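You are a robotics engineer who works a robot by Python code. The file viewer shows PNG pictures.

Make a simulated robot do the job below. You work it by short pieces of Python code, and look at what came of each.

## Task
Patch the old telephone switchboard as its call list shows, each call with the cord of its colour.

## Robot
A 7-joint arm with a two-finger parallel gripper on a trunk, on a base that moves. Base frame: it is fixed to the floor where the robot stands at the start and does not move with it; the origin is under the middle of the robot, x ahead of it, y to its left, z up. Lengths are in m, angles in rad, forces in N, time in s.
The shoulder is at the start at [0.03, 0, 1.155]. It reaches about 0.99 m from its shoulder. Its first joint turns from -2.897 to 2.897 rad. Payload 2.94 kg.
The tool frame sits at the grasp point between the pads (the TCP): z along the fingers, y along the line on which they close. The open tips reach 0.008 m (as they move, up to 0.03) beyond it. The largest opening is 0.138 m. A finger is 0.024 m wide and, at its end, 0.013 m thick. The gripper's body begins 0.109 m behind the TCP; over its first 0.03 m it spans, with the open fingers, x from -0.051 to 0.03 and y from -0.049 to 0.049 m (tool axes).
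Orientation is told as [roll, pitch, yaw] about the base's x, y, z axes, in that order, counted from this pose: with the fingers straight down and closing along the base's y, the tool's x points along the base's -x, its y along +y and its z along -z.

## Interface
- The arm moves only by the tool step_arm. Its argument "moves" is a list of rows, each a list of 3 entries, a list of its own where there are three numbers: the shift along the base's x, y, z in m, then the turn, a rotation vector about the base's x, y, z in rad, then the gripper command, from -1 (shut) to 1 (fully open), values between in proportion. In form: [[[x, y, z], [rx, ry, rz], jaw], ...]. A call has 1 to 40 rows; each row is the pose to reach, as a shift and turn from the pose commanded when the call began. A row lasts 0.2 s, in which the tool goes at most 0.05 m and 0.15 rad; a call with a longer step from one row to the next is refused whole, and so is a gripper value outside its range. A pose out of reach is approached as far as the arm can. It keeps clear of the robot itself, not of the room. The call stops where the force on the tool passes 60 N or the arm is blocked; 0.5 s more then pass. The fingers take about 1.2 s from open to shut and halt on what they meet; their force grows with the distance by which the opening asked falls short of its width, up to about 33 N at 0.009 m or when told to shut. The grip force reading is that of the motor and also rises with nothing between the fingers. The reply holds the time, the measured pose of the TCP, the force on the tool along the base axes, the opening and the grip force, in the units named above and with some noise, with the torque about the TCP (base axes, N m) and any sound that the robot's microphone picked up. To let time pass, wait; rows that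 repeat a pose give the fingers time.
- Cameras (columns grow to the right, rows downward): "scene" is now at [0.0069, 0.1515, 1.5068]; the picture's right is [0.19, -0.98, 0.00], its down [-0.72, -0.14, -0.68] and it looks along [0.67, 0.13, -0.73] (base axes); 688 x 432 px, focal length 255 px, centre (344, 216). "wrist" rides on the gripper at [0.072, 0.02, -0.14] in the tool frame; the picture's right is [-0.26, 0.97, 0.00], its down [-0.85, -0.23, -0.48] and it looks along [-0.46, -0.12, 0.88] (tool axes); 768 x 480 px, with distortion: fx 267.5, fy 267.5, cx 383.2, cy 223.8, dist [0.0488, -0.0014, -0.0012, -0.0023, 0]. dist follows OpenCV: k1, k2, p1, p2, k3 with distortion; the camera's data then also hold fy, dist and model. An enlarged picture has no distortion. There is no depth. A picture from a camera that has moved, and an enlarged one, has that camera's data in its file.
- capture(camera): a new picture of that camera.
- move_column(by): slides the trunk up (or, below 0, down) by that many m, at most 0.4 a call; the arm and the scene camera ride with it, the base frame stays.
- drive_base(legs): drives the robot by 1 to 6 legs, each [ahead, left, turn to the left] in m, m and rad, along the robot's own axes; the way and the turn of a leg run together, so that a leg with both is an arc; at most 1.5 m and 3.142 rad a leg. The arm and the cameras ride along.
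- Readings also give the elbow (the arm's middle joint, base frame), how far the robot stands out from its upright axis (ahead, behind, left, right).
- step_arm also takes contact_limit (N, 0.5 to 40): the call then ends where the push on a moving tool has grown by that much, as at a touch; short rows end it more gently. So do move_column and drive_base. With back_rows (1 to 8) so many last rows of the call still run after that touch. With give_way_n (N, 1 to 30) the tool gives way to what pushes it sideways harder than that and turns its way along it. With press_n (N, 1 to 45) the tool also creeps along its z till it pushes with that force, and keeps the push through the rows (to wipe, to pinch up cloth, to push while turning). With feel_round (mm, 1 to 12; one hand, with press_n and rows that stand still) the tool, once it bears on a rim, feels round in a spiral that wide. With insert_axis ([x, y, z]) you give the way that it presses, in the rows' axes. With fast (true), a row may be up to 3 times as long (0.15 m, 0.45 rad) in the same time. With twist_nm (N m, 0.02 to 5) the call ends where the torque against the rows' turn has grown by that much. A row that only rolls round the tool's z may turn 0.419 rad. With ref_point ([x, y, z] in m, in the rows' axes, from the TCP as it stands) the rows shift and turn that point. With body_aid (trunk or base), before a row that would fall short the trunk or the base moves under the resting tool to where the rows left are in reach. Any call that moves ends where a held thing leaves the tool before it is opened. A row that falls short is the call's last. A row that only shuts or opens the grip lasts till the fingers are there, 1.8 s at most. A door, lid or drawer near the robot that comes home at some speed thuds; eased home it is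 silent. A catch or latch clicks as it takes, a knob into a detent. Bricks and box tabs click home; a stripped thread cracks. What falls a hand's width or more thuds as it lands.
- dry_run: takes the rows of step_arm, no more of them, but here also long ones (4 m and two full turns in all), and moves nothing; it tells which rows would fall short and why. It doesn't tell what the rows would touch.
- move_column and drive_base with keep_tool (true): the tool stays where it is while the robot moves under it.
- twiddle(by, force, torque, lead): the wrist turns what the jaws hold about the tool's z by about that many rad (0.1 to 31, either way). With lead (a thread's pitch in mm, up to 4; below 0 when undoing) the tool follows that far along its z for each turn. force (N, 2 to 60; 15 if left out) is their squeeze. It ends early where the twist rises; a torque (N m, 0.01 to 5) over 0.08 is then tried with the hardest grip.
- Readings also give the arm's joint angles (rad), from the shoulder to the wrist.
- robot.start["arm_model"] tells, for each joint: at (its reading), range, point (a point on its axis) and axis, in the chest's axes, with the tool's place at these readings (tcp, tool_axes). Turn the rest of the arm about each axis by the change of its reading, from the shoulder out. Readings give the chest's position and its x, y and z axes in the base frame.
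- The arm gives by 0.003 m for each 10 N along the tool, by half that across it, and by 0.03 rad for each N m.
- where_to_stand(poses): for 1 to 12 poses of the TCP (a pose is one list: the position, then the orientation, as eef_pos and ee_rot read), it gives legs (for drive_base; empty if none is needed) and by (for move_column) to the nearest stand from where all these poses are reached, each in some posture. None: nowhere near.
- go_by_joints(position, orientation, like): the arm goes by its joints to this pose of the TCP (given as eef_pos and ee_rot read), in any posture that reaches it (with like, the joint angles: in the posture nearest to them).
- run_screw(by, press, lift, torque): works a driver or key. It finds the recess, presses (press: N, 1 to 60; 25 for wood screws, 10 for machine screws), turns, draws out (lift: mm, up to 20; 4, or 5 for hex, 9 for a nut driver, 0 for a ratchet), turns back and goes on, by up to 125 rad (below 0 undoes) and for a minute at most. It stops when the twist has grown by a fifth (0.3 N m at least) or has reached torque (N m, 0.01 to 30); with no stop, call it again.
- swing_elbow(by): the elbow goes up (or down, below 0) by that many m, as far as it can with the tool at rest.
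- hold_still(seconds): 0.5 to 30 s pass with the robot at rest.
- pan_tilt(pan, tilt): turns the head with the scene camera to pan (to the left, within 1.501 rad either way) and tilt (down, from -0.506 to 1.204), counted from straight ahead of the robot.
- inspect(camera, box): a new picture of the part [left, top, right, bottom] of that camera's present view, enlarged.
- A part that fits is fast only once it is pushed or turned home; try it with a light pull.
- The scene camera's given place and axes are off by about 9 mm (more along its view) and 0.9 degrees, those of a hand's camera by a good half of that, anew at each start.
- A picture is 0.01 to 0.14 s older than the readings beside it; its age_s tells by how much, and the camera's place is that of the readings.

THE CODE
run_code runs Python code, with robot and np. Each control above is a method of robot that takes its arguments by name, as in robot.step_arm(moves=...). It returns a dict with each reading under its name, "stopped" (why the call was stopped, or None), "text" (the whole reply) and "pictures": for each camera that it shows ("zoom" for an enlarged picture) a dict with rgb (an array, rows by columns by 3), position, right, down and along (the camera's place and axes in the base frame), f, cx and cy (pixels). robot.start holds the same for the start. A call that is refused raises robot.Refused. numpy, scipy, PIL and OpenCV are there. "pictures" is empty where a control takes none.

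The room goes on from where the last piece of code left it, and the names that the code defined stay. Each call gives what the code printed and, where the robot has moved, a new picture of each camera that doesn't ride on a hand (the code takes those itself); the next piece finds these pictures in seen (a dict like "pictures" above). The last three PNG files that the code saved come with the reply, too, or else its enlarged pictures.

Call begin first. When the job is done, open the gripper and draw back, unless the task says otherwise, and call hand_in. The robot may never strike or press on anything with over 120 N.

Request:
begin()

```text
The code runs in /workdir/runs/start0.
time_s: 0.0
eef_pos: [0.4321, -0.0039, 1.1003]
ee_rot: [0.0, 0.001, 0.001]
force: [-0.3, 0.7, -0.6]
torque: [0.01, -0.05, -0.04]
finger_gap: 0.1381
grip_force: 0.1
joint angles: [0.082, 0.122, 0.08, 1.939, -0.01, 1.08, 0.002]
elbow: [0.1101, -0.0033, 1.5079]
trunk travel left (down, up): [-0.375, 0.079]
robot x, y, heading: [0.0017, -0.0015, -0.002]
stands out: [0.483, 0.283, 0.283, 0.283]
chest position: [-0.0009, -0.0003, 1.1554]
chest axes: [[1.0, 0.0, 0.0], [0.0, 1.0, 0.0], [0.0, 0.0, 1.0]]
head pan, tilt: [0.188, 0.819]
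at 0 s; pictures: scene
```

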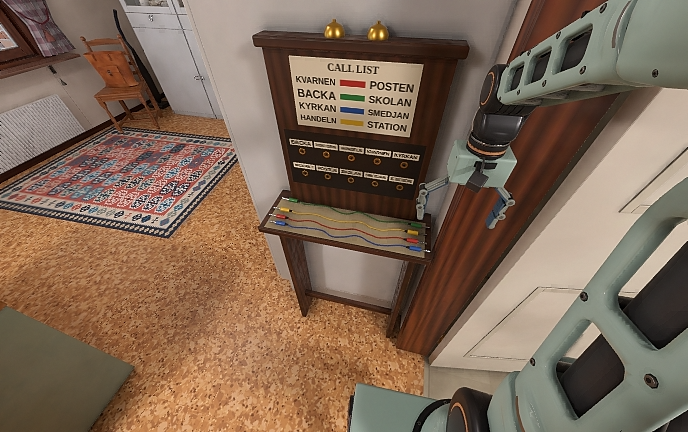

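```python
from PIL import Image
import json
print({k:v for k,v in robot.start.items() if k not in('pictures','text')})
s=robot.start['pictures']['scene']
print({k:v for k,v in s.items() if k!='rgb'})
def save(p,name): Image.fromarray(p['rgb']).save(name)
r=robot.inspect(camera='scene',box=[270,40,450,150]); save(r['pictures']['zoom'],'a.png')
r=robot.inspect(camera='scene',box=[275,120,435,210]); save(r['pictures']['zoom'],'b.png')
r=robot.inspect(camera='scene',box=[255,180,445,280]); save(r['pictures']['zoom'],'c.png')
print({k:v for k,v in r['pictures']['zoom'].items() if k!='rgb'}, r['pictures']['zoom']['rgb'].shape)
```

```text
{'stopped': None, 'time_s': 0.0, 'eef_pos': [0.4321, -0.0039, 1.1003], 'ee_rot': [0.0, 0.001, 0.001], 'force': [-0.3, 0.7, -0.6], 'torque': [0.01, -0.05, -0.04], 'finger_gap': 0.1381, 'grip_force': 0.1, 'joint angles': [0.082, 0.122, 0.08, 1.939, -0.01, 1.08, 0.002], 'elbow': [0.1101, -0.0033, 1.5079], 'trunk travel left (down, up)': [-0.375, 0.079], 'robot x, y, heading': [0.0017, -0.0015, -0.002], 'stands out': [0.483, 0.283, 0.283, 0.283], 'chest position': [-0.0009, -0.0003, 1.1554], 'chest axes': [[1.0, 0.0, 0.0], [0.0, 1.0, 0.0], [0.0, 0.0, 1.0]], 'head pan, tilt': [0.188, 0.819], 'arm_model': {'at': [0.08273, 0.12182, 0.07959, 1.93924, -0.011, 1.08123, 0.00157], 'range': [[-2.86234, 2.86234], [-1.46608, 2.05949], [-2.56563, 2.56563], [0.03491, 2.56563], [-2.86234, 2.86234], [-2.00713, 2.00713], [-3.00197, 3.00197]], 'point': [[0.03, 0.0, -0.14], [0.03, 0.0, 0.0], [0.0431, -0.0011, 0.1072], [0.1075, -0.0037, 0.3532], [0.2225, -0.0039, 0.3307], [0.4325, -0.0036, 0.2187], [0.4325, -0.0036, 0.1487]], 'axis': [[0.0, 0.0, -1.0], [0.0827, 0.9966, 0.0], [0.1211, -0.01, 0.9926], [0.0037, 0.9999, 0.0097], [0.8824, 0.0013, -0.4704], [-0.0015, 1.0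, -0.0001], [-0.0001, -0.0001, -1.0]], 'slides': [False, False, False, False, False, False, False], 'tcp': [0.4325, -0.0036, -0.0533], 'tool_axes': [[-1.0, 0.0, 0.0001], [0.0, 1.0, -0.0001], [-0.0001, -0.0001, -1.0]]}}
{'position': array([0.0069, 0.1515, 1.5068]), 'right': array([ 0.1866, -0.9824,  0.    ]), 'down': array([-0.7175, -0.1363, -0.6831]), 'along': array([ 0.6711,  0.1275, -0.7303]), 'f': 255.3, 'cx': 344.0, 'cy': 216.0, 'age_s': 0.051}
{'position': array([0.0069, 0.1515, 1.5068]), 'right': array([ 0.1866, -0.9824,  0.    ]), 'down': array([-0.7175, -0.1363, -0.6831]), 'along': array([ 0.6711,  0.1275, -0.7303]), 'f': 924.3, 'cx': 322.3, 'cy': 165.3, 'age_s': 0.051} (432, 688, 3)
at 0 s; pictures: a.png, b.png, c.png
```

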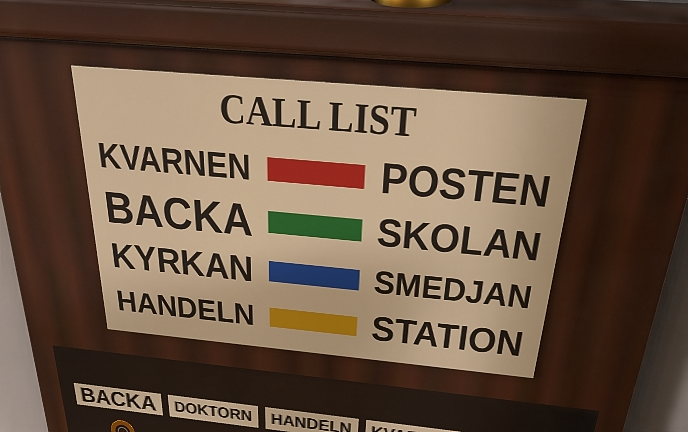

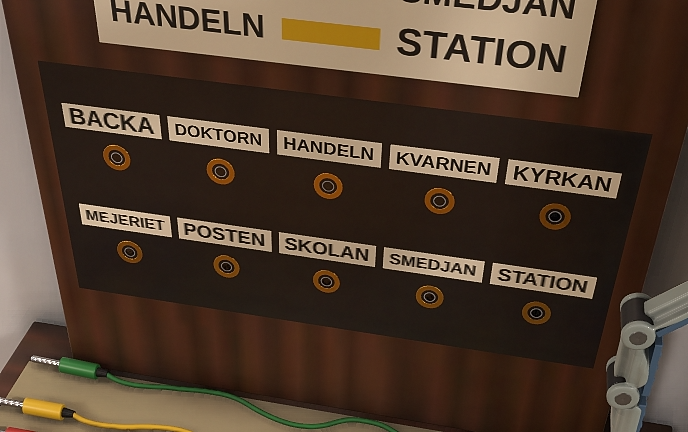

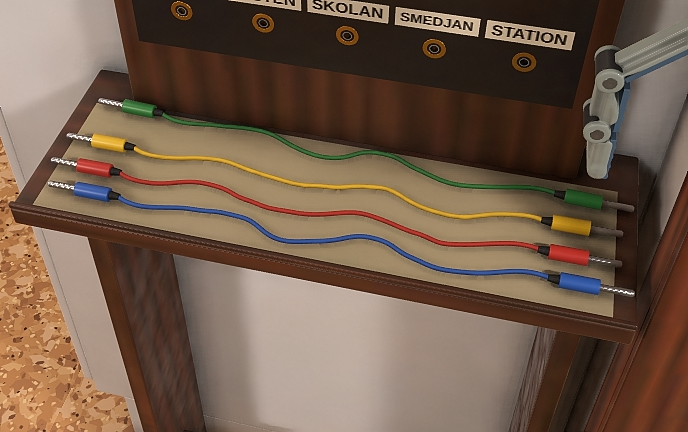

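```python
r=robot.capture(camera='wrist'); w=r['pictures']['wrist']; save(w,'a.png')
print({k:v for k,v in w.items() if k!='rgb'})
print(r['text'])
r=robot.capture(camera='scene'); s0=r['pictures']['scene']
Image.fromarray(s0['rgb']).resize((1376,864),Image.LANCZOS).save('b.png')
```

```text
{'position': array([0.3601, 0.0159, 1.2412]), 'right': array([ 2.613e-01,  9.653e-01, -1.000e-04]), 'down': array([ 0.8479, -0.2295,  0.4779]), 'along': array([ 0.4612, -0.125 , -0.8784]), 'f': 267.5, 'cx': 383.2, 'cy': 223.8, 'fy': 267.5, 'dist': array([ 0.0488, -0.0014, -0.0012, -0.0023,  0.    ]), 'model': 'radial', 'age_s': 0.051}
taken
at 0 s; pictures: a.png, b.png
```

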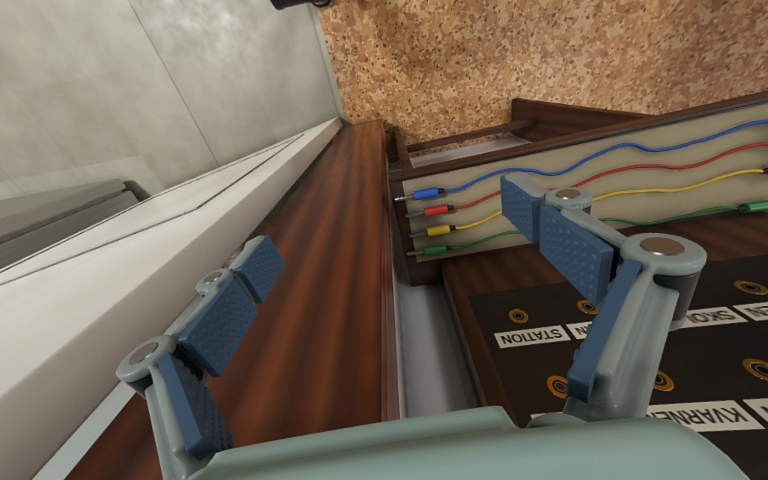

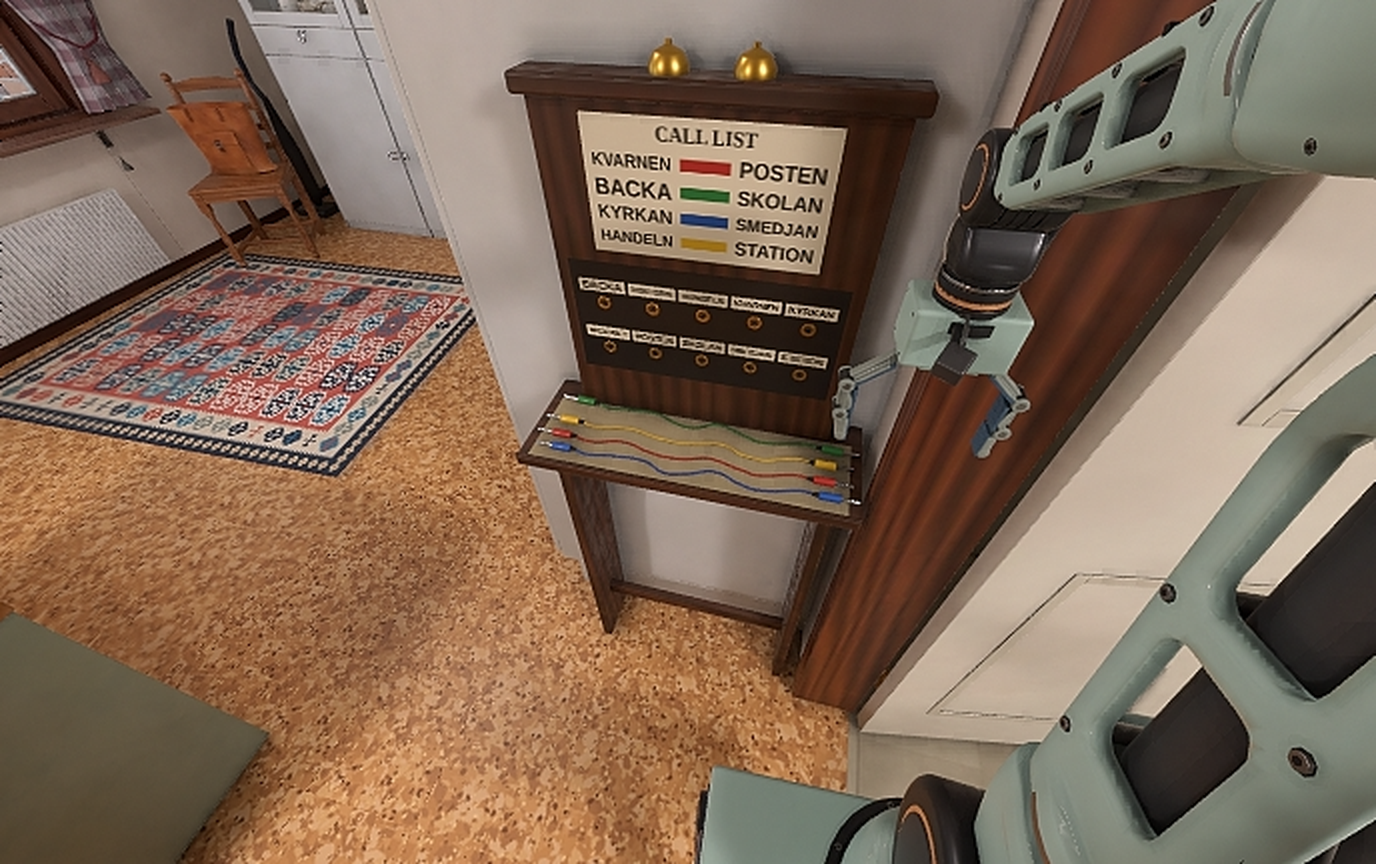

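```python
import cv2
from scipy.spatial.transform import Rotation as Rot
np.set_printoptions(precision=4,suppress=True,linewidth=150)
def camR(p): return np.array([p['right'],p['down'],p['along']],float).T
def ray(p,u,v):
    if 'dist' in p and p['dist'] is not None:
        K=np.array([[p['f'],0,p['cx']],[0,p.get('fy',p['f']),p['cy']],[0,0,1.]])
        x,y=cv2.undistortPoints(np.array([[[u,v]]],float),K,np.array(p['dist'],float))[0,0]
    else: x,y=(u-p['cx'])/p['f'],(v-p['cy'])/p['f']
    d=camR(p)@np.array([x,y,1.]); return np.array(p['position'],float),d/np.linalg.norm(d)
def proj(p,X):
    X=np.atleast_2d(X); c=(X-np.array(p['position']))@camR(p)
    K=np.array([[p['f'],0,p['cx']],[0,p.get('fy',p['f']),p['cy']],[0,0,1.]])
    d=np.array(p['dist'],float) if 'dist' in p and p['dist'] is not None else np.zeros(5)
    return cv2.projectPoints(c,np.zeros(3),np.zeros(3),K,d)[0][:,0].squeeze()
def tri(obs):
    A=np.zeros((3,3));b=np.zeros(3);rs=[ray(*o) for o in obs]
    for o,d in rs:
        M=np.eye(3)-np.outer(d,d);A+=M;b+=M@o
    X=np.linalg.solve(A,b)
    return X,[round(float(np.linalg.norm(np.cross(X-o,d))),4) for o,d in rs]
def hit(p,u,v,ax,val):
    o,d=ray(p,u,v); return o+d*(val-o[ax])/d[ax]
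w0=w
for n,a,b in [('station',(399.5,187.3),(518,316)),('kyrkan',(404,165),(557,386)),('blueR',(415.3,248.6),(426,193)),('redR',(412.7,240.5),(435,210)),('yelR',(412.7,232.5),(438,230)),('greenR',(416,225.5),(435,250)),('greenL',(293.5,200),(755,207))]:
    print(n,tri([(s0,*a),(w0,*b)]))
```

```text
station (array([0.6123, 0.0978, 1.0217]), [0.011, 0.011])
kyrkan (array([0.6055, 0.0961, 1.1022]), [0.0083, 0.0083])
blueR (array([0.5181, 0.0295, 0.8577]), [0.012, 0.012])
redR (array([0.5461, 0.0378, 0.863 ]), [0.0123, 0.0123])
yelR (array([0.5821, 0.037 , 0.8619]), [0.0127, 0.0127])
greenR (array([0.6165, 0.0259, 0.8628]), [0.0138, 0.0138])
greenL (array([0.6449, 0.4594, 0.8789]), [0.0128, 0.0128])
at 0 s; pictures: none, as the robot has not moved
```

```python
R0=np.diag([-1.,1,-1])
def Rof(rpy): return Rot.from_euler('xyz',rpy).as_matrix()@R0
def rpyof(R): return Rot.from_matrix(R@R0).as_euler('xyz')
ST={'jaw':1.0,'r':robot.start}
def upd(r): ST['r']=r; return r
def pose(r=None):
    r=r or ST['r']; return np.array(r['eef_pos'],float),Rof(r['ee_rot'])
def brief(r=None):
    r=r or ST['r']
    print('t',r['time_s'],'pos',r['eef_pos'],'rot',r['ee_rot'],'F',r['force'],'T',r['torque'],'gap',r['finger_gap'],'gf',r['grip_force'],'stop',r['stopped'])
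def rows_to(P,R,jaw=None,dl=0.04,da=0.12,frm=None):
    p0,Ra=frm or pose(); jaw=ST['jaw'] if jaw is None else jaw
    d=np.array(P)-p0; rv=Rot.from_matrix(R@Ra.T).as_rotvec()
    n=int(max(1,np.ceil(np.linalg.norm(d)/dl),np.ceil(np.linalg.norm(rv)/da)))
    return [[list(map(float,d*k/n)),list(map(float,rv*k/n)),float(jaw)] for k in range(1,n+1)]
def goto(P,R=None,jaw=None,dl=0.03,da=0.1,hold=1,verbose=True,**kw):
    if R is None: R=pose()[1]
    if jaw is not None: ST['jaw']=jaw
    while True:
        rows=rows_to(P,R,dl=dl,da=da)
        if len(rows)+hold<=40:
            r=upd(robot.step_arm(moves=rows+[rows[-1]]*hold,**kw)); break
        r=upd(robot.step_arm(moves=rows[:36],**kw))
        if r['stopped']: break
    if verbose or r['stopped']: brief(r)
    return r
def Rt(tilt,yaw=0,roll=0):
    # tilt forward (deg), then roll about the plug axis (x), then yaw about z
    return Rot.from_euler('z',yaw,degrees=True).as_matrix()@Rot.from_euler('x',roll,degrees=True).as_matrix()@Rot.from_euler('y',-tilt,degrees=True).as_matrix()@R0
print(robot.dry_run(moves=rows_to([0.43,0.25,1.10],Rt(45)))['text'])
r=goto([0.43,0.25,1.10],Rt(45))
print(r['text']); print(r['pictures'].keys())
r=robot.capture(camera='wrist'); print(r.keys()); w=r['pictures']['wrist']; save(w,'a.png')
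```

```text
every row is in reach
t 5.4 pos [0.4295, 0.25, 1.0993] rot [0.004, -0.788, -0.001] F [0.3, -0.1, 0.0] T [-0.05, 0.02, 0.0] gap 0.1381 gf 0.0 stop None
time_s: 5.4
eef_pos: [0.4295, 0.25, 1.0993]
ee_rot: [0.004, -0.788, -0.001]
force: [0.3, -0.1, 0.0]
torque: [-0.05, 0.02, 0.0]
finger_gap: 0.1381
grip_force: 0.0
joint angles: [0.398, 0.19, 1.361, 2.302, -1.379, 0.792, 1.96]
elbow: [0.1118, 0.003, 1.5065]
joints allow a turn about the tool's z of: [1.047, -4.887]
trunk travel left (down, up): [-0.375, 0.079]
robot x, y, heading: [0.0017, -0.0015, -0.002]
stands out: [0.444, 0.283, 0.343, 0.283]
chest position: [-0.0008, -0.0003, 1.1553]
chest axes: [[1.0, 0.0, -0.0001], [0.0, 1.0, 0.0], [0.0001, 0.0, 1.0]]
head pan, tilt: [0.188, 0.819]
dict_keys([])
dict_keys(['stopped', 'text', 'taken', 'pictures'])
at 5 s; pictures: scene, a.png
```

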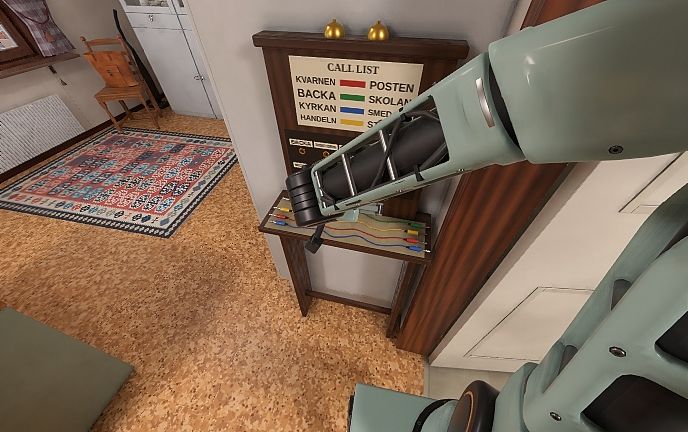

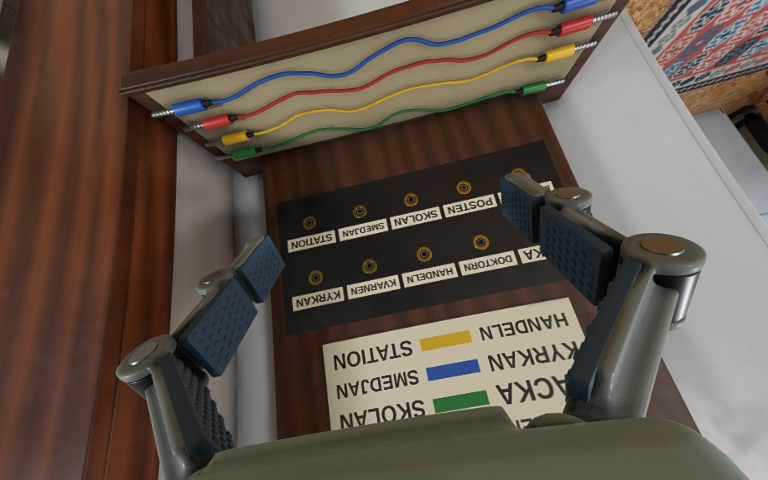

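```python
import time
def zoom(cam,u,v,wd=128):
    W,H=(768,480) if cam=='wrist' else (688,432)
    h=wd*H/W
    l=min(max(u-wd/2,0),W-wd); t=min(max(v-h/2,0),H-h)
    return robot.inspect(camera=cam,box=[float(l),float(t),float(l+wd),float(t+h)])['pictures']['zoom']
t0=time.time()
z=zoom('wrist',410,225); save(z,'a.png'); print({k:v for k,v in z.items() if k!='rgb'},z['rgb'].shape)
z=zoom('wrist',210,125,160); save(z,'b.png')
z=zoom('wrist',560,50,160); save(z,'c.png')
print(time.time()-t0)
```

```text
{'position': array([0.2787, 0.2693, 1.1459]), 'right': array([0.184 , 0.9649, 0.1874]), 'down': array([ 0.2608, -0.2318,  0.9371]), 'along': array([ 0.9477, -0.1236, -0.2944]), 'f': 1606.5, 'cx': 223.7, 'cy': 232.5, 'age_s': 0.05} (480, 768, 3)
5.067680358886719
at 5 s; pictures: a.png, b.png, c.png
```

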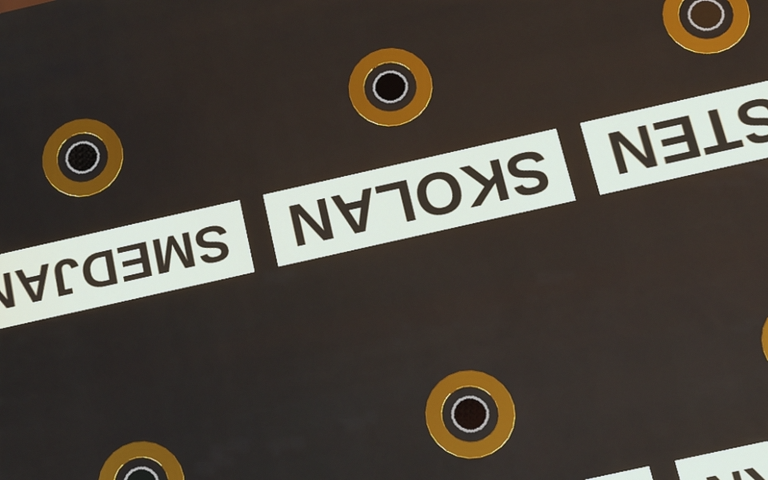

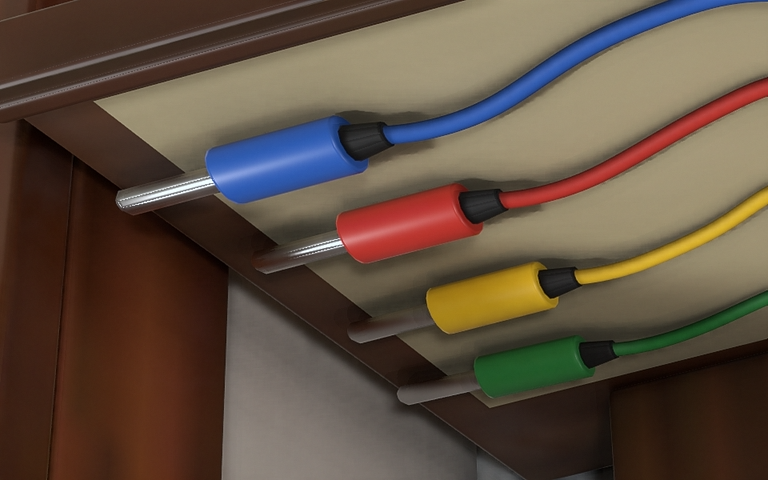

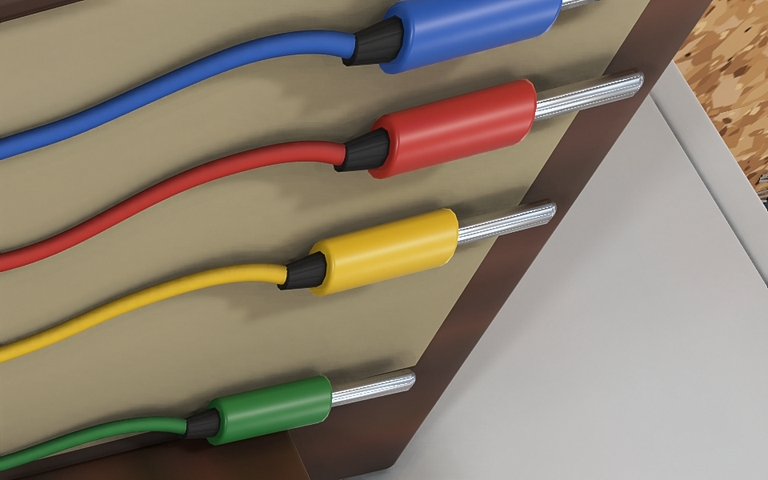

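```python
print(hit(s0,135,368,2,0.0),hit(s0,135,368,2,0.45),hit(s0,135,368,2,0.75))
r=upd(robot.pan_tilt(pan=1.5,tilt=1.1)); p=robot.capture(camera='scene')['pictures']['scene']; save(p,'a.png'); sL=p
print({k:v for k,v in p.items() if k!='rgb'})
r=upd(robot.pan_tilt(pan=0.8,tilt=1.1))
```

```text
[0.1277 1.2787 0.    ] [0.0916 0.9421 0.45  ] [0.0676 0.7177 0.75  ]
{'position': array([-0.075 ,  0.2038,  1.4846]), 'right': array([ 0.9973, -0.0729,  0.    ]), 'down': array([-0.0649, -0.8881, -0.455 ]), 'along': array([ 0.0332,  0.4538, -0.8905]), 'f': 255.3, 'cx': 344.0, 'cy': 216.0, 'age_s': 0.056}
at 9 s; pictures: scene, a.png
```

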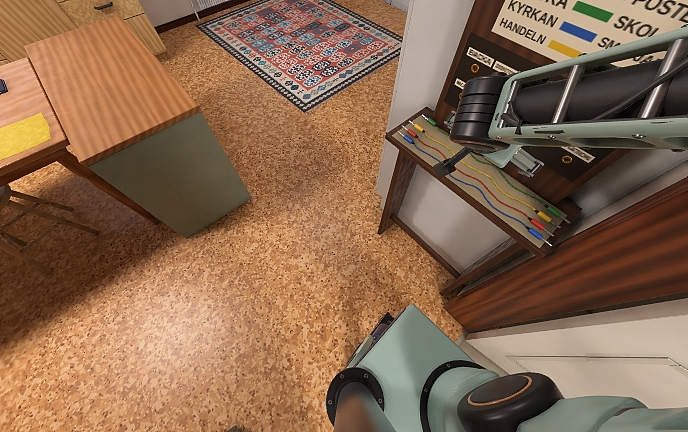

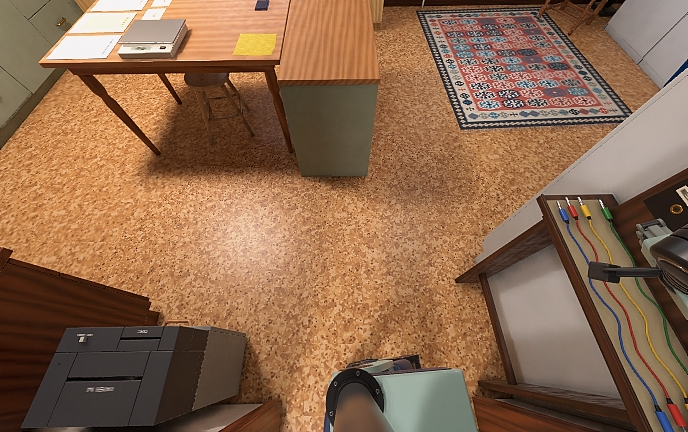

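```python
print(hit(sL,245,335,2,0.0),hit(sL,238,400,2,0.0),hit(sL,280,400,2,0.0))
r=upd(robot.drive_base(legs=[[-0.04,0.24,0.0]])); print(r['text'])
r=upd(robot.pan_tilt(pan=-0.2,tilt=0.65))
r=goto([0.43,0.25,1.10],Rt(45)); print(r['text'])
r=upd(robot.move_column(by=-0.10,keep_tool=True)); print(r['text'])
```

```text
[-0.5918  0.2955  0.    ] [-0.5961  0.0137  0.    ] [-0.3962 -0.0009  0.    ]
time_s: 11.2
eef_pos: [0.3899, 0.4817, 1.0988]
ee_rot: [0.003, -0.788, -0.003]
force: [0.3, 1.4, 1.5]
torque: [-0.01, 0.0, -0.04]
finger_gap: 0.1381
grip_force: 0.1
joint angles: [0.398, 0.19, 1.361, 2.302, -1.379, 0.794, 1.96]
elbow: [0.0702, 0.2357, 1.5067]
trunk travel left (down, up): [-0.375, 0.079]
robot x, y, heading: [-0.0409, 0.2321, -0.003]
stands out: [0.443, 0.283, 0.344, 0.283]
chest position: [-0.0402, 0.2336, 1.1556]
chest axes: [[1.0, -0.003, 0.0001], [0.003, 1.0, -0.0007], [-0.0001, 0.0007, 1.0]]
head pan, tilt: [0.801, 1.098]
t 15.4 pos [0.4301, 0.2508, 1.099] rot [0.003, -0.787, -0.003] F [-0.6, 0.3, -0.3] T [0.01, 0.03, 0.02] gap 0.1381 gf 0.0 stop None
time_s: 15.4
eef_pos: [0.4301, 0.2508, 1.099]
ee_rot: [0.003, -0.787, -0.003]
force: [-0.6, 0.3, -0.3]
torque: [0.01, 0.03, 0.02]
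finger_gap: 0.1381
grip_force: 0.0
joint angles: [1.545, 0.709, 1.948, 2.519, -1.695, 0.78, 1.524]
elbow: [0.0288, 0.0083, 1.4342]
joints allow a turn about the tool's z of: [1.571, -4.538]
trunk travel left (down, up): [-0.375, 0.079]
robot x, y, heading: [-0.0409, 0.2317, -0.003]
stands out: [0.485, 0.283, 0.283, 0.296]
chest position: [-0.0404, 0.2322, 1.1555]
chest axes: [[1.0, -0.003, -0.0001], [0.003, 1.0, -0.0002], [0.0001, 0.0002, 1.0]]
head pan, tilt: [-0.201, 0.649]
time_s: 17.5
eef_pos: [0.4297, 0.2507, 1.0995]
ee_rot: [0.003, -0.787, -0.005]
force: [-0.6, 0.5, 0.2]
torque: [-0.02, 0.0, 0.01]
finger_gap: 0.1381
grip_force: 0.0
joint angles: [1.634, 0.784, 2.234, 2.332, -1.328, 0.972, 1.182]
elbow: [0.0006, -0.0085, 1.324]
trunk travel left (down, up): [-0.275, 0.179]
robot x, y, heading: [-0.0409, 0.2317, -0.003]
stands out: [0.484, 0.283, 0.283, 0.314]
chest position: [-0.0397, 0.2316, 1.0548]
chest axes: [[1.0, -0.003, 0.0], [0.003, 1.0, 0.0], [0.0, 0.0, 1.0]]
head pan, tilt: [-0.201, 0.649]
at 18 s; pictures: scene
```

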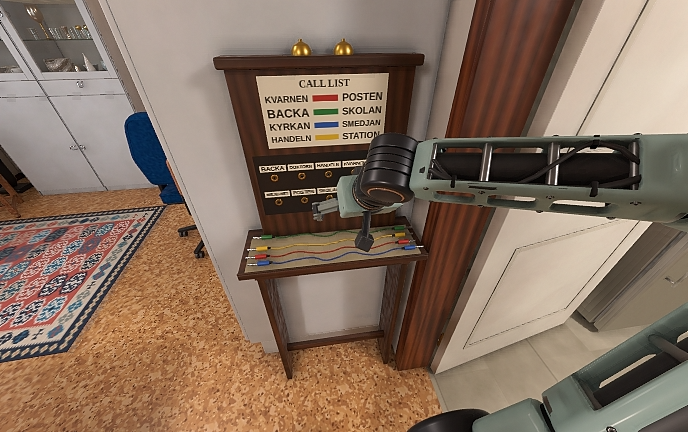

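```python
r=upd(robot.swing_elbow(by=0.12)); print(r['text'])
r=goto([0.48,0.25,1.08],Rt(45)); print(r['text'])
w=robot.capture(camera='wrist')['pictures']['wrist']; save(w,'a.png')
```

```text
time_s: 18.9
eef_pos: [0.4298, 0.2504, 1.0986]
ee_rot: [0.003, -0.787, -0.005]
force: [-0.3, -0.2, 0.7]
torque: [-0.01, -0.01, -0.07]
finger_gap: 0.1381
grip_force: 0.0
joint angles: [2.199, 0.449, 2.491, 2.332, -0.918, 0.546, 0.888]
elbow: [-0.0701, 0.1125, 1.3916]
out of reach, approached as far as the arm can: row 1
trunk travel left (down, up): [-0.275, 0.179]
robot x, y, heading: [-0.0409, 0.2317, -0.003]
stands out: [0.484, 0.283, 0.283, 0.283]
chest position: [-0.0407, 0.2328, 1.0542]
chest axes: [[1.0, -0.003, 0.0001], [0.003, 1.0, -0.0003], [-0.0001, 0.0003, 1.0]]
head pan, tilt: [-0.201, 0.649]
t 20.0 pos [0.479, 0.2515, 1.0805] rot [0.002, -0.781, -0.001] F [-0.2, 0.4, 0.0] T [-0.01, 0.03, -0.01] gap 0.1381 gf 0.0 stop None
time_s: 20.0
eef_pos: [0.479, 0.2515, 1.0805]
ee_rot: [0.002, -0.781, -0.001]
force: [-0.2, 0.4, 0.0]
torque: [-0.01, 0.03, -0.01]
finger_gap: 0.1381
grip_force: 0.0
joint angles: [1.972, 0.305, 2.203, 2.246, -0.942, 0.436, 0.895]
elbow: [-0.0186, 0.1396, 1.4056]
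joints allow a turn about the tool's z of: [2.443, -4.189]
trunk travel left (down, up): [-0.275, 0.179]
robot x, y, heading: [-0.0409, 0.2317, -0.003]
stands out: [0.533, 0.283, 0.283, 0.283]
chest position: [-0.0405, 0.2326, 1.0544]
chest axes: [[1.0, -0.003, -0.0002], [0.003, 1.0, -0.0001], [0.0002, 0.0001, 1.0]]
head pan, tilt: [-0.201, 0.649]
at 20 s; pictures: scene, a.png
```

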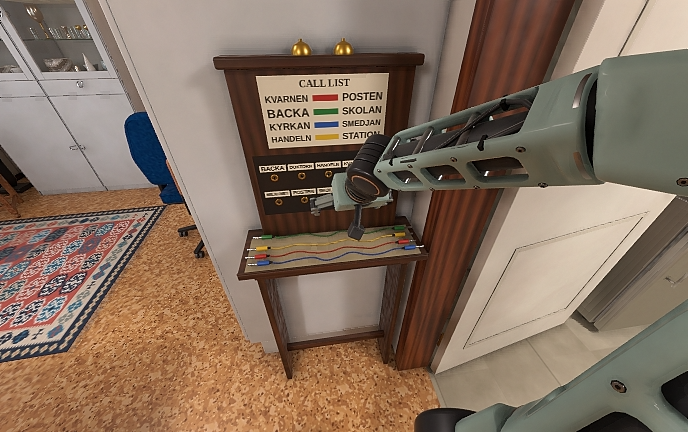

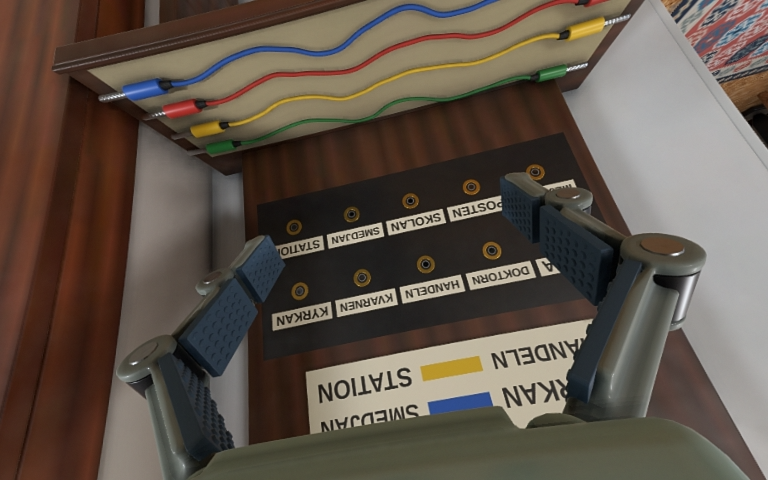

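```python
for i in range(5):
    r=upd(robot.hold_still(seconds=0.5)); p=robot.capture(camera='wrist')['pictures']['wrist']
    print(r['eef_pos'],r['ee_rot'],r['force'],p['position'],p['along'],p['right'])
P,R=pose(); print(R.T@(p['position']-P), R.T@camR(p))
for i in range(3):
    z=zoom('wrist',400,230,256); print(z['position'],z['along'],z['f'],z['cx'],z['cy'])
save(z,'a.png')
```

```text
[0.4788, 0.2513, 1.0807] [0.002, -0.781, -0.003] [-0.4, 0.0, 0.4] [0.3297 0.2704 1.127 ] [ 0.946  -0.1234 -0.2999] [0.1847 0.9651 0.1857]
[0.4788, 0.2513, 1.0806] [0.002, -0.781, -0.003] [0.7, -0.3, -1.1] [0.3297 0.2704 1.127 ] [ 0.9459 -0.1235 -0.3   ] [0.1848 0.9651 0.1857]
[0.4788, 0.2513, 1.0806] [0.002, -0.781, -0.003] [-0.1, 0.3, 0.3] [0.3297 0.2705 1.127 ] [ 0.9459 -0.1235 -0.2999] [0.1848 0.9651 0.1857]
[0.4788, 0.2513, 1.0806] [0.002, -0.781, -0.003] [0.9, 0.3, 0.3] [0.3297 0.2705 1.127 ] [ 0.9459 -0.1235 -0.3   ] [0.1848 0.9651 0.1857]
[0.4788, 0.2513, 1.0806] [0.002, -0.781, -0.003] [-0.1, 0.5, -0.7] [0.3297 0.2705 1.127 ] [ 0.9459 -0.1235 -0.3   ] [0.1848 0.9651 0.1857]
[ 0.0733  0.019  -0.1379] [[-0.2599 -0.8486 -0.4609]
 [ 0.9657 -0.2292 -0.1224]
 [-0.0019 -0.4768  0.879 ]]
[0.3297 0.2705 1.127 ] [ 0.9459 -0.1235 -0.3   ] 805.8 333.7 221.3
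[0.3297 0.2705 1.127 ] [ 0.9459 -0.1235 -0.3   ] 805.8 333.7 221.3
[0.3297 0.2705 1.127 ] [ 0.9459 -0.1235 -0.3   ] 805.8 333.7 221.3
at 23 s; pictures: scene, a.png
```

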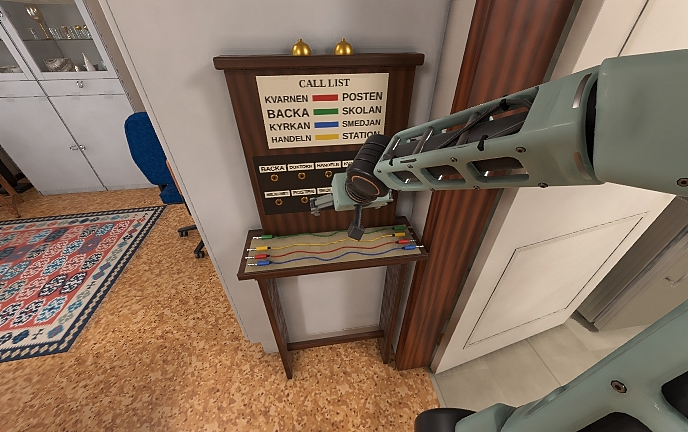

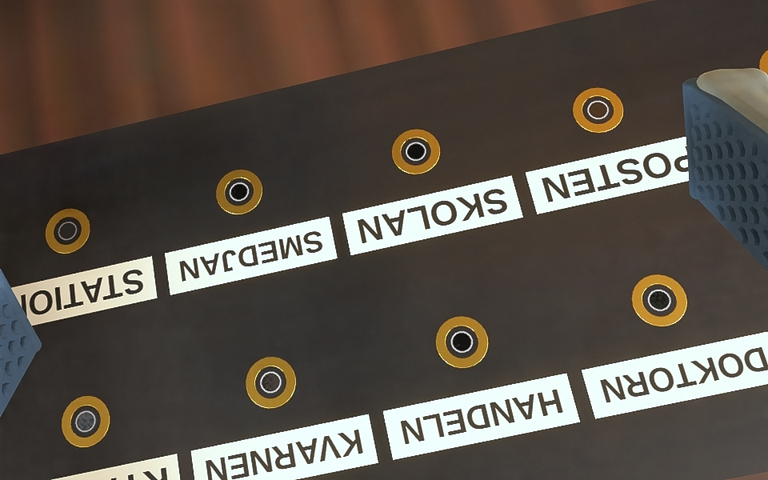

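```python
def rings(p,amin=150):
    im=p['rgb'].astype(np.float32); R_,G_,B_=im[...,0],im[...,1],im[...,2]
    hsv=cv2.cvtColor(p['rgb'],cv2.COLOR_RGB2HSV)
    m=((hsv[...,0]>=12)&(hsv[...,0]<=28)&(hsv[...,1]>120)&(hsv[...,2]>70)).astype(np.uint8)
    cs,h=cv2.findContours(m,cv2.RETR_CCOMP,cv2.CHAIN_APPROX_NONE); out=[]
    score=cv2.GaussianBlur((R_+G_)/2-B_,(0,0),0.6)
    from scipy.ndimage import map_coordinates
    for i,c in enumerate(cs):
        if h[0][i][3]!=-1 or h[0][i][2]==-1 or len(c)<15: continue
        A=cv2.contourArea(c)
        if A<amin: continue
        (u,v),(a,b),an=cv2.fitEllipse(c)
        if abs(A/(np.pi*a*b/4)-1)>0.06 or min(a,b)/max(a,b)<0.3: continue
        x,y,ww,hh=cv2.boundingRect(c)
        if x<3 or y<3 or x+ww>m.shape[1]-3 or y+hh>m.shape[0]-3: continue
        t=np.linspace(0,2*np.pi,90,endpoint=False); ca,sa=np.cos(np.radians(an)),np.sin(np.radians(an))
        ex=a/2*np.cos(t)*ca-b/2*np.sin(t)*sa; ey=a/2*np.cos(t)*sa+b/2*np.sin(t)*ca
        s=np.linspace(0.82,1.22,41); pts=[]
        for dx,dy in zip(ex,ey):
            pr=map_coordinates(score,[v+dy*s,u+dx*s],order=1); hi=pr[:8].mean(); lo=pr[-6:].mean(); th=(hi+lo)/2
            k=np.where((pr[:-1]>=th)&(pr[1:]<th))[0]
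            if len(k)==0 or hi-lo<20: continue
            k=k[-1]; ss=s[k]+(s[1]-s[0])*(pr[k]-th)/(pr[k]-pr[k+1]); pts.append([u+dx*ss,v+dy*ss])
        if len(pts)<70: continue
        (u,v),(a,b),an=cv2.fitEllipse(np.array(pts,np.float32))
        out.append((u,v,max(a,b)))
    return out
print(np.array(rings(z)))
VIEWS=[]
def view(boxes=None):
    r=upd(robot.hold_still(seconds=0.5)); P,R=pose()
    w=robot.capture(camera='wrist')['pictures']['wrist']
    d={'P':P,'R':R,'w':w,'z':[],'q':r['joint angles']}
    for b in boxes or []: d['z'].append(zoom('wrist',*b))
    VIEWS.append(d); return d
d=view([(400,230,320)])
print(np.array(rings(d['z'][0])))
goto([0.48,0.15,1.08],Rt(45)); d2=view([(500,210,320)])
print(np.array(rings(d2['z'][0]))); save(d2['z'][0],'a.png'); save(d2['w'],'b.png')
print(d2['R'].T@(d2['w']['position']-d2['P']))
```

```text
[[ 85.2671 421.2522  52.8274]
 [270.4339 382.1588  51.9958]
 [461.5554 341.7534  52.8465]
 [658.956  299.9457  55.9354]
 [ 67.2651 230.761   47.6865]
 [238.8655 191.681   47.5192]
 [415.5602 151.2937  48.4248]
 [597.6634 109.7121  50.5881]]
[[144.4316 385.1635  42.4839]
 [292.9415 353.8569  41.7469]
 [446.1737 321.4757  42.5741]
 [604.4288 287.9742  45.0867]
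 [130.0115 232.4137  38.2813]
 [267.613  201.1629  38.2057]
 [409.28   168.7517  38.9229]
 [555.282  135.3985  40.6621]
 [706.5269 100.7424  42.5903]]
t 24.3 pos [0.4833, 0.1475, 1.0806] rot [0.0, -0.786, 0.005] F [-0.5, 0.5, -1.6] T [0.01, -0.01, -0.05] gap 0.1381 gf 0.0 stop None
[[102.5894 389.5198  42.8083]
 [262.1425 356.3909  44.5616]
 [426.7691 322.0176  47.1447]
 [ 73.7842 232.1537  39.2093]
 [221.0425 199.2015  40.4481]
 [372.7756 165.137   42.6085]
 [529.0164 130.0744  44.9732]
 [690.0533  93.984   47.6536]]
[ 0.0734  0.0193 -0.1399]
at 25 s; pictures: scene, a.png, b.png
```

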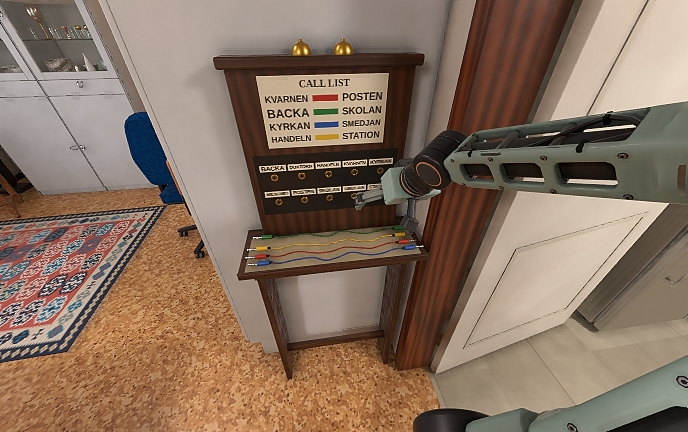

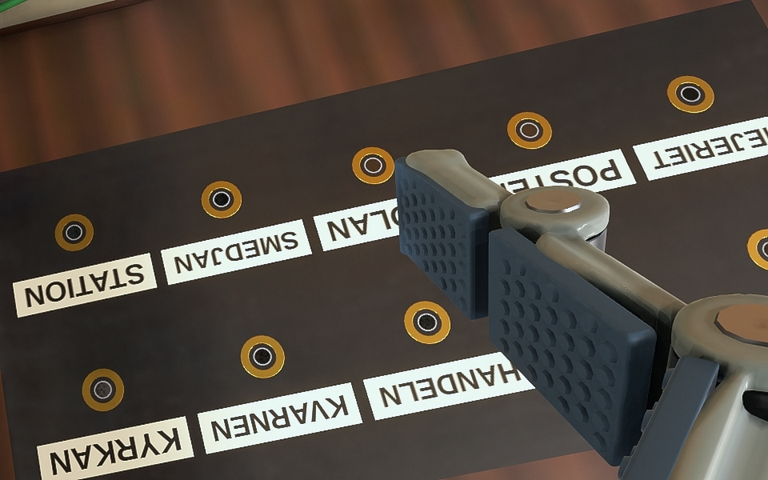

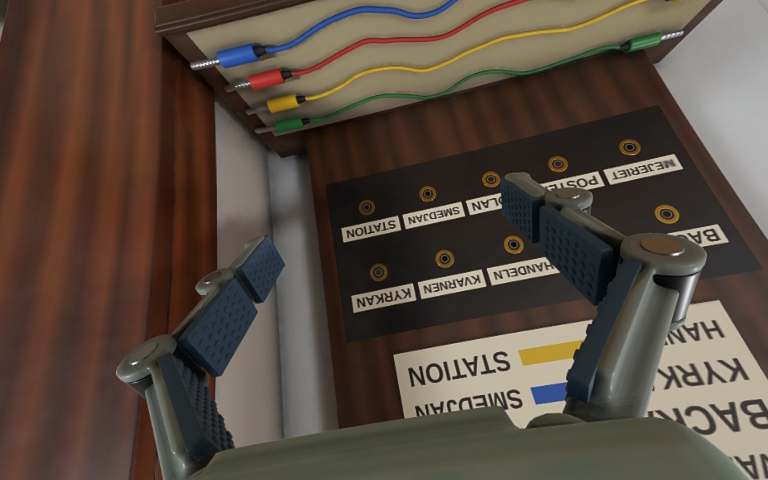

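```python
a=rings(d['z'][0]); b=rings(d2['z'][0])
for n,i,j in [('kyrkan',0,0),('kvarnen',1,1),('handeln',2,2),('station',4,3),('smedjan',5,4),('skolan',6,5),('posten',7,6),('mejeriet',8,7)]:
    print(n,tri([(d['z'][0],*a[i][:2]),(d2['z'][0],*b[j][:2])]))
print(ST['r']['text'])
```

```text
kyrkan (array([0.6529, 0.1086, 1.0851]), [0.0004, 0.0004])
kvarnen (array([0.6573, 0.1889, 1.0849]), [0.0004, 0.0004])
handeln (array([0.6617, 0.2689, 1.0847]), [0.0004, 0.0004])
station (array([0.6533, 0.1083, 0.9996]), [0.0003, 0.0003])
smedjan (array([0.6576, 0.1886, 0.9996]), [0.0003, 0.0003])
skolan (array([0.6617, 0.2686, 0.9995]), [0.0003, 0.0003])
posten (array([0.666 , 0.3484, 0.9994]), [0.0003, 0.0003])
mejeriet (array([0.6716, 0.429 , 0.9988]), [0.0004, 0.0004])
time_s: 24.8
eef_pos: [0.4833, 0.1475, 1.0805]
ee_rot: [-0.001, -0.786, 0.005]
force: [-0.2, -0.4, -0.4]
mean force: [0.23, -0.09, -0.46]
torque: [-0.01, 0.0, 0.02]
finger_gap: 0.1381
grip_force: 0.0
joint angles: [1.929, 0.499, 1.962, 2.211, -0.956, 0.456, 0.613]
elbow: [-0.037, 0.0688, 1.3756]
trunk travel left (down, up): [-0.275, 0.179]
robot x, y, heading: [-0.0409, 0.2317, -0.003]
stands out: [0.537, 0.283, 0.283, 0.283]
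chest position: [-0.0407, 0.2326, 1.0544]
chest axes: [[1.0, -0.003, 0.0], [0.003, 1.0, 0.0], [0.0, 0.0, 1.0]]
head pan, tilt: [-0.201, 0.649]
at 25 s; pictures: none, as the robot has not moved
```

```python
J={}
for ri,zz in enumerate([1.085,0.9995]):
    for c in range(5):
        J[(ri,c)]=np.array([0.6617+(2-c)*0.0043,0.2688+(2-c)*0.080,zz])
def jview():
    r=upd(robot.hold_still(seconds=0.5)); P,R=pose()
    w=robot.capture(camera='wrist')['pictures']['wrist']
    uv=proj(w,np.array(list(J.values())))
    ok=(uv[:,0]>20)&(uv[:,0]<748)&(uv[:,1]>20)&(uv[:,1]<420); uv=uv[ok]
    lo=uv.min(0)-22; hi=uv.max(0)+22; wd=max(hi[0]-lo[0],(hi[1]-lo[1])*1.6)
    d={'P':P,'R':R,'w':w,'q':r['joint angles'],'z':[zoom('wrist',*((lo+hi)/2),min(wd,700))]}
    VIEWS.append(d); print('  rings',len(rings(d['z'][0],60)),'cam in tool',R.T@(w['position']-P),'q',r['joint angles']); return d
for P,R in [([0.53,0.27,1.05],Rt(45)),([0.53,0.38,1.05],Rt(45)),([0.53,0.38,1.12],Rt(35,-25)),([0.52,0.30,1.05],Rt(35,0,30)),([0.52,0.22,1.05],Rt(35,0,-30)),([0.52,0.20,1.03],Rt(30,30,0)),([0.54,0.27,1.00],Rt(25,0,0)),([0.53,0.27,1.15],Rt(30,0,0))]:
    r=goto(P,R)
    if r['stopped']: break
    jview()
save(VIEWS[-1]['w'],'a.png')
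```

```text
t 26.4 pos [0.5289, 0.2704, 1.0494] rot [-0.004, -0.787, 0.005] F [0.5, 0.5, -0.9] T [-0.02, 0.02, 0.0] gap 0.1381 gf 0.1 stop None
  rings 7 cam in tool [ 0.0741  0.0196 -0.1412] q [1.248, 0.108, 1.419, 2.159, -0.838, 0.258, 0.86]
t 28.1 pos [0.5295, 0.3805, 1.0498] rot [-0.004, -0.784, -0.005] F [0.1, 0.7, 0.5] T [-0.03, 0.01, -0.02] gap 0.1381 gf 0.1 stop None
  rings 7 cam in tool [ 0.0733  0.0201 -0.1404] q [0.649, 0.216, 1.168, 2.07, -1.211, 0.536, 1.388]
t 30.3 pos [0.5293, 0.3809, 1.1208] rot [0.0, -0.609, -0.436] F [0.6, 0.7, 0.6] T [-0.01, -0.01, 0.01] gap 0.1381 gf 0.0 stop None
  rings 9 cam in tool [ 0.0735  0.0198 -0.1395] q [0.384, 0.374, 1.136, 1.63, -0.963, 1.204, 1.414]
t 32.6 pos [0.5188, 0.3009, 1.049] rot [0.616, -0.524, -0.339] F [-0.9, 0.8, 0.4] T [-0.01, 0.02, 0.01] gap 0.1381 gf 0.1 stop None
  rings 8 cam in tool [ 0.0729  0.0197 -0.1401] q [1.365, 0.663, 1.635, 2.08, -0.653, 0.431, 0.705]
t 35.7 pos [0.5211, 0.2185, 1.0496] rot [-0.613, -0.515, 0.338] F [0.0, -0.1, 0.1] T [-0.01, -0.03, -0.02] gap 0.1381 gf 0.0 stop None
  rings 7 cam in tool [ 0.072   0.0197 -0.1397] q [0.766, 0.262, 1.155, 2.033, -1.236, 0.899, 0.93]
t 38.4 pos [0.522, 0.1998, 1.0297] rot [-0.009, -0.527, 0.526] F [0.2, -0.7, 0.2] T [0.02, -0.01, 0.02] gap 0.1381 gf 0.1 stop None
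  rings 8 cam in tool [ 0.0739  0.0207 -0.1388] q [1.332, 0.75, 1.58, 1.887, -0.738, 0.822, -0.08]
t 40.8 pos [0.5387, 0.2691, 0.9999] rot [0.004, -0.434, 0.0] F [0.6, 0.6, -0.4] T [0.0, 0.0, -0.02] gap 0.1381 gf 0.0 stop None
  rings 4 cam in tool [ 0.0743  0.0192 -0.1392] q [0.845, 0.469, 1.18, 1.874, -0.782, 0.763, 0.691]
t 42.8 pos [0.5285, 0.2698, 1.1495] rot [0.001, -0.523, 0.002] F [-0.2, 0.3, 0.2] T [-0.01, 0.04, 0.02] gap 0.1381 gf 0.1 stop None
  rings 8 cam in tool [ 0.0739  0.0188 -0.1397] q [1.166, 0.304, 1.522, 1.691, -0.538, 0.963, 0.476]
at 43 s; pictures: scene, a.png
```

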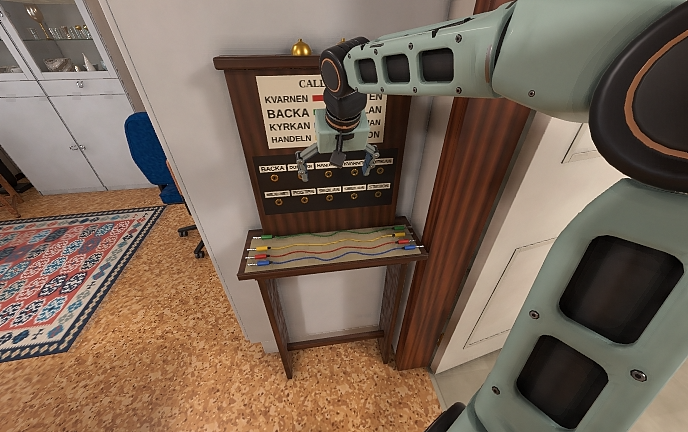

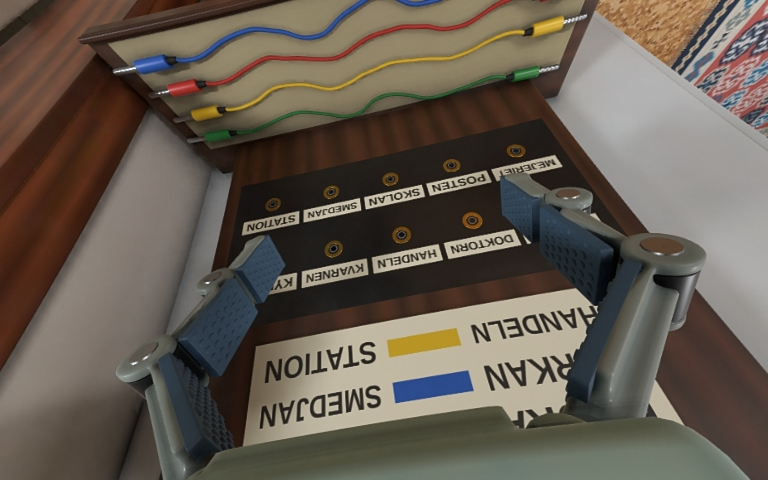

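```python
from scipy.optimize import least_squares
keys=list(J.keys())
def getobs():
    OBS=[]
    for vi,d in enumerate(VIEWS):
        for z in d['z']:
            uv=proj(z,np.array([J[k] for k in keys]))
            for u,v,s in rings(z,60):
                e=np.linalg.norm(uv-[u,v],axis=1); k=e.argmin()
                if e[k]<1.0*s: OBS.append((vi,z,k,u,v,s))
    return OBS
OBS=getobs(); print(len(OBS))
MT=np.array([0.072,0.02,-0.14]); MR=np.mean([d['R'].T@camR(d['w']) for d in VIEWS],0); U,_,Vt=np.linalg.svd(MR); MR=U@Vt
def campose(d,x,mode):
    if mode=='cam': C=np.array(d['w']['position']); Rc=camR(d['w'])
    else: C=d['P']+d['R']@MT; Rc=d['R']@MR
    return C+Rc@x[:3], Rc@Rot.from_rotvec(x[3:6]).as_matrix()
def res(x,mode,usef):
    X=x[7:].reshape(-1,3); out=[]
    for vi,z,k,u,v,s in OBS:
        C,Rc=campose(VIEWS[vi],x,mode); c=Rc.T@(X[k]-C); f=z['f']*(1+x[6]*usef)
        out+=[((c[0]/c[2])-(u-z['cx'])/f)*c[2]*1000,((c[1]/c[2])-(v-z['cy'])/f)*c[2]*1000]
    out.append(x[6]*1.0)
    return np.array(out)
SOL={}
for mode in ['cam','tcp']:
  for usef in [0,1]:
    x0=np.r_[np.zeros(7),np.array([J[k] for k in keys]).ravel()]
    s=least_squares(res,x0,args=(mode,usef)); SOL[mode,usef]=s.x
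    print(mode,usef,'rms mm',np.sqrt(np.mean(s.fun**2)),s.x[:7]); 
print(SOL['cam',0][7:].reshape(-1,3)); print(SOL['tcp',0][7:].reshape(-1,3))
```

```text
75
cam 0 rms mm 0.4530508832778469 [-0.0035 -0.0041  0.0035  0.0002  0.0108 -0.005  -0.    ]
cam 1 rms mm 0.4530062449495236 [-0.0034 -0.0041  0.0036  0.0002  0.0107 -0.005  -0.0007]
tcp 0 rms mm 0.41443296840514804 [-0.0022 -0.0011  0.0035  0.0067  0.0087 -0.0025  0.    ]
tcp 1 rms mm 0.41149928504132616 [-0.0023 -0.0011  0.0021  0.0067  0.0092 -0.0026  0.0053]
[[0.6696 0.4291 1.0793]
 [0.6655 0.3498 1.0793]
 [0.6615 0.2698 1.0798]
 [0.6576 0.1899 1.08  ]
 [0.6535 0.1102 1.0806]
 [0.6696 0.4291 0.9943]
 [0.6657 0.3493 0.9942]
 [0.6616 0.2694 0.9947]
 [0.6576 0.1895 0.995 ]
 [0.6531 0.1103 0.9961]]
[[0.6724 0.43   1.0815]
 [0.6673 0.3502 1.0817]
 [0.6632 0.2704 1.0819]
 [0.6591 0.1905 1.082 ]
 [0.6548 0.1106 1.0821]
 [0.6709 0.4298 0.9968]
 [0.6668 0.3499 0.997 ]
 [0.6628 0.2702 0.997 ]
 [0.6588 0.1904 0.9971]
 [0.6547 0.1107 0.9972]]
at 43 s; pictures: none, as the robot has not moved
```

```python
xs=SOL['tcp',0]
CT=MT+MR@xs[:3]; CR=MR@Rot.from_rotvec(xs[3:6]).as_matrix(); print(CT,CR)
for k,X in zip(keys,xs[7:].reshape(-1,3)): J[k]=X
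def fix(p,P=None,R=None):
    if P is None: P,R=pose()
    q=dict(p); q['position']=P+R@CT; Rc=R@CR; q['right'],q['down'],q['along']=Rc.T; q['P']=P;q['R']=R; return q
def toolcam(p): return fix(p,np.zeros(3),np.eye(3))
def wcap(): return fix(robot.capture(camera='wrist')['pictures']['wrist'])
def wz(u,v,wd=128): return fix(zoom('wrist',u,v,wd))
def jawof(g): return -1+2*g/0.138
def grip(g,n=2):
    ST['jaw']=float(np.clip(jawof(g),-1,1)); r=upd(robot.step_arm(moves=[[[0,0,0],[0,0,0],ST['jaw']]]*n)); brief(r); return r
def settle(): return upd(robot.hold_still(seconds=0.5))
goto([0.55,0.27,1.02],Rt(10)); grip(0.024); settle(); brief()
w=wcap(); save(w,'a.png'); z=wz(385,215,160); save(z,'b.png'); zf24=z; wA=w
print(proj(toolcam(z),np.array([[0,0,0],[0.012,0.012,0.008],[0.012,-0.012,0.008],[0.012,0.012,0.03],[0.012,-0.012,0.03]])))
```

```text
[ 0.0719  0.0177 -0.1364] [[-0.2551 -0.8526 -0.456 ]
 [ 0.9669 -0.2281 -0.1145]
 [-0.0064 -0.4701  0.8826]]
t 45.0 pos [0.5516, 0.2705, 1.0212] rot [-0.001, -0.174, 0.003] F [0.5, 1.6, -0.3] T [0.04, 0.0, -0.03] gap 0.1381 gf 0.0 stop None
t 46.3 pos [0.5516, 0.2703, 1.0213] rot [-0.001, -0.176, 0.003] F [0.5, 0.1, -0.1] T [0.02, 0.0, -0.01] gap 0.024 gf 0.3 stop None
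t 46.8 pos [0.5516, 0.2703, 1.0213] rot [-0.001, -0.176, 0.003] F [-0.1, 0.0, -0.5] T [-0.01, -0.03, -0.01] gap 0.024 gf 0.0 stop None
[[377.2423 291.8938]
 [447.4776 153.4624]
 [257.5511 200.2027]
 [438.3356  91.6484]
 [269.3131 134.2352]]
at 47 s; pictures: scene, a.png, b.png
```

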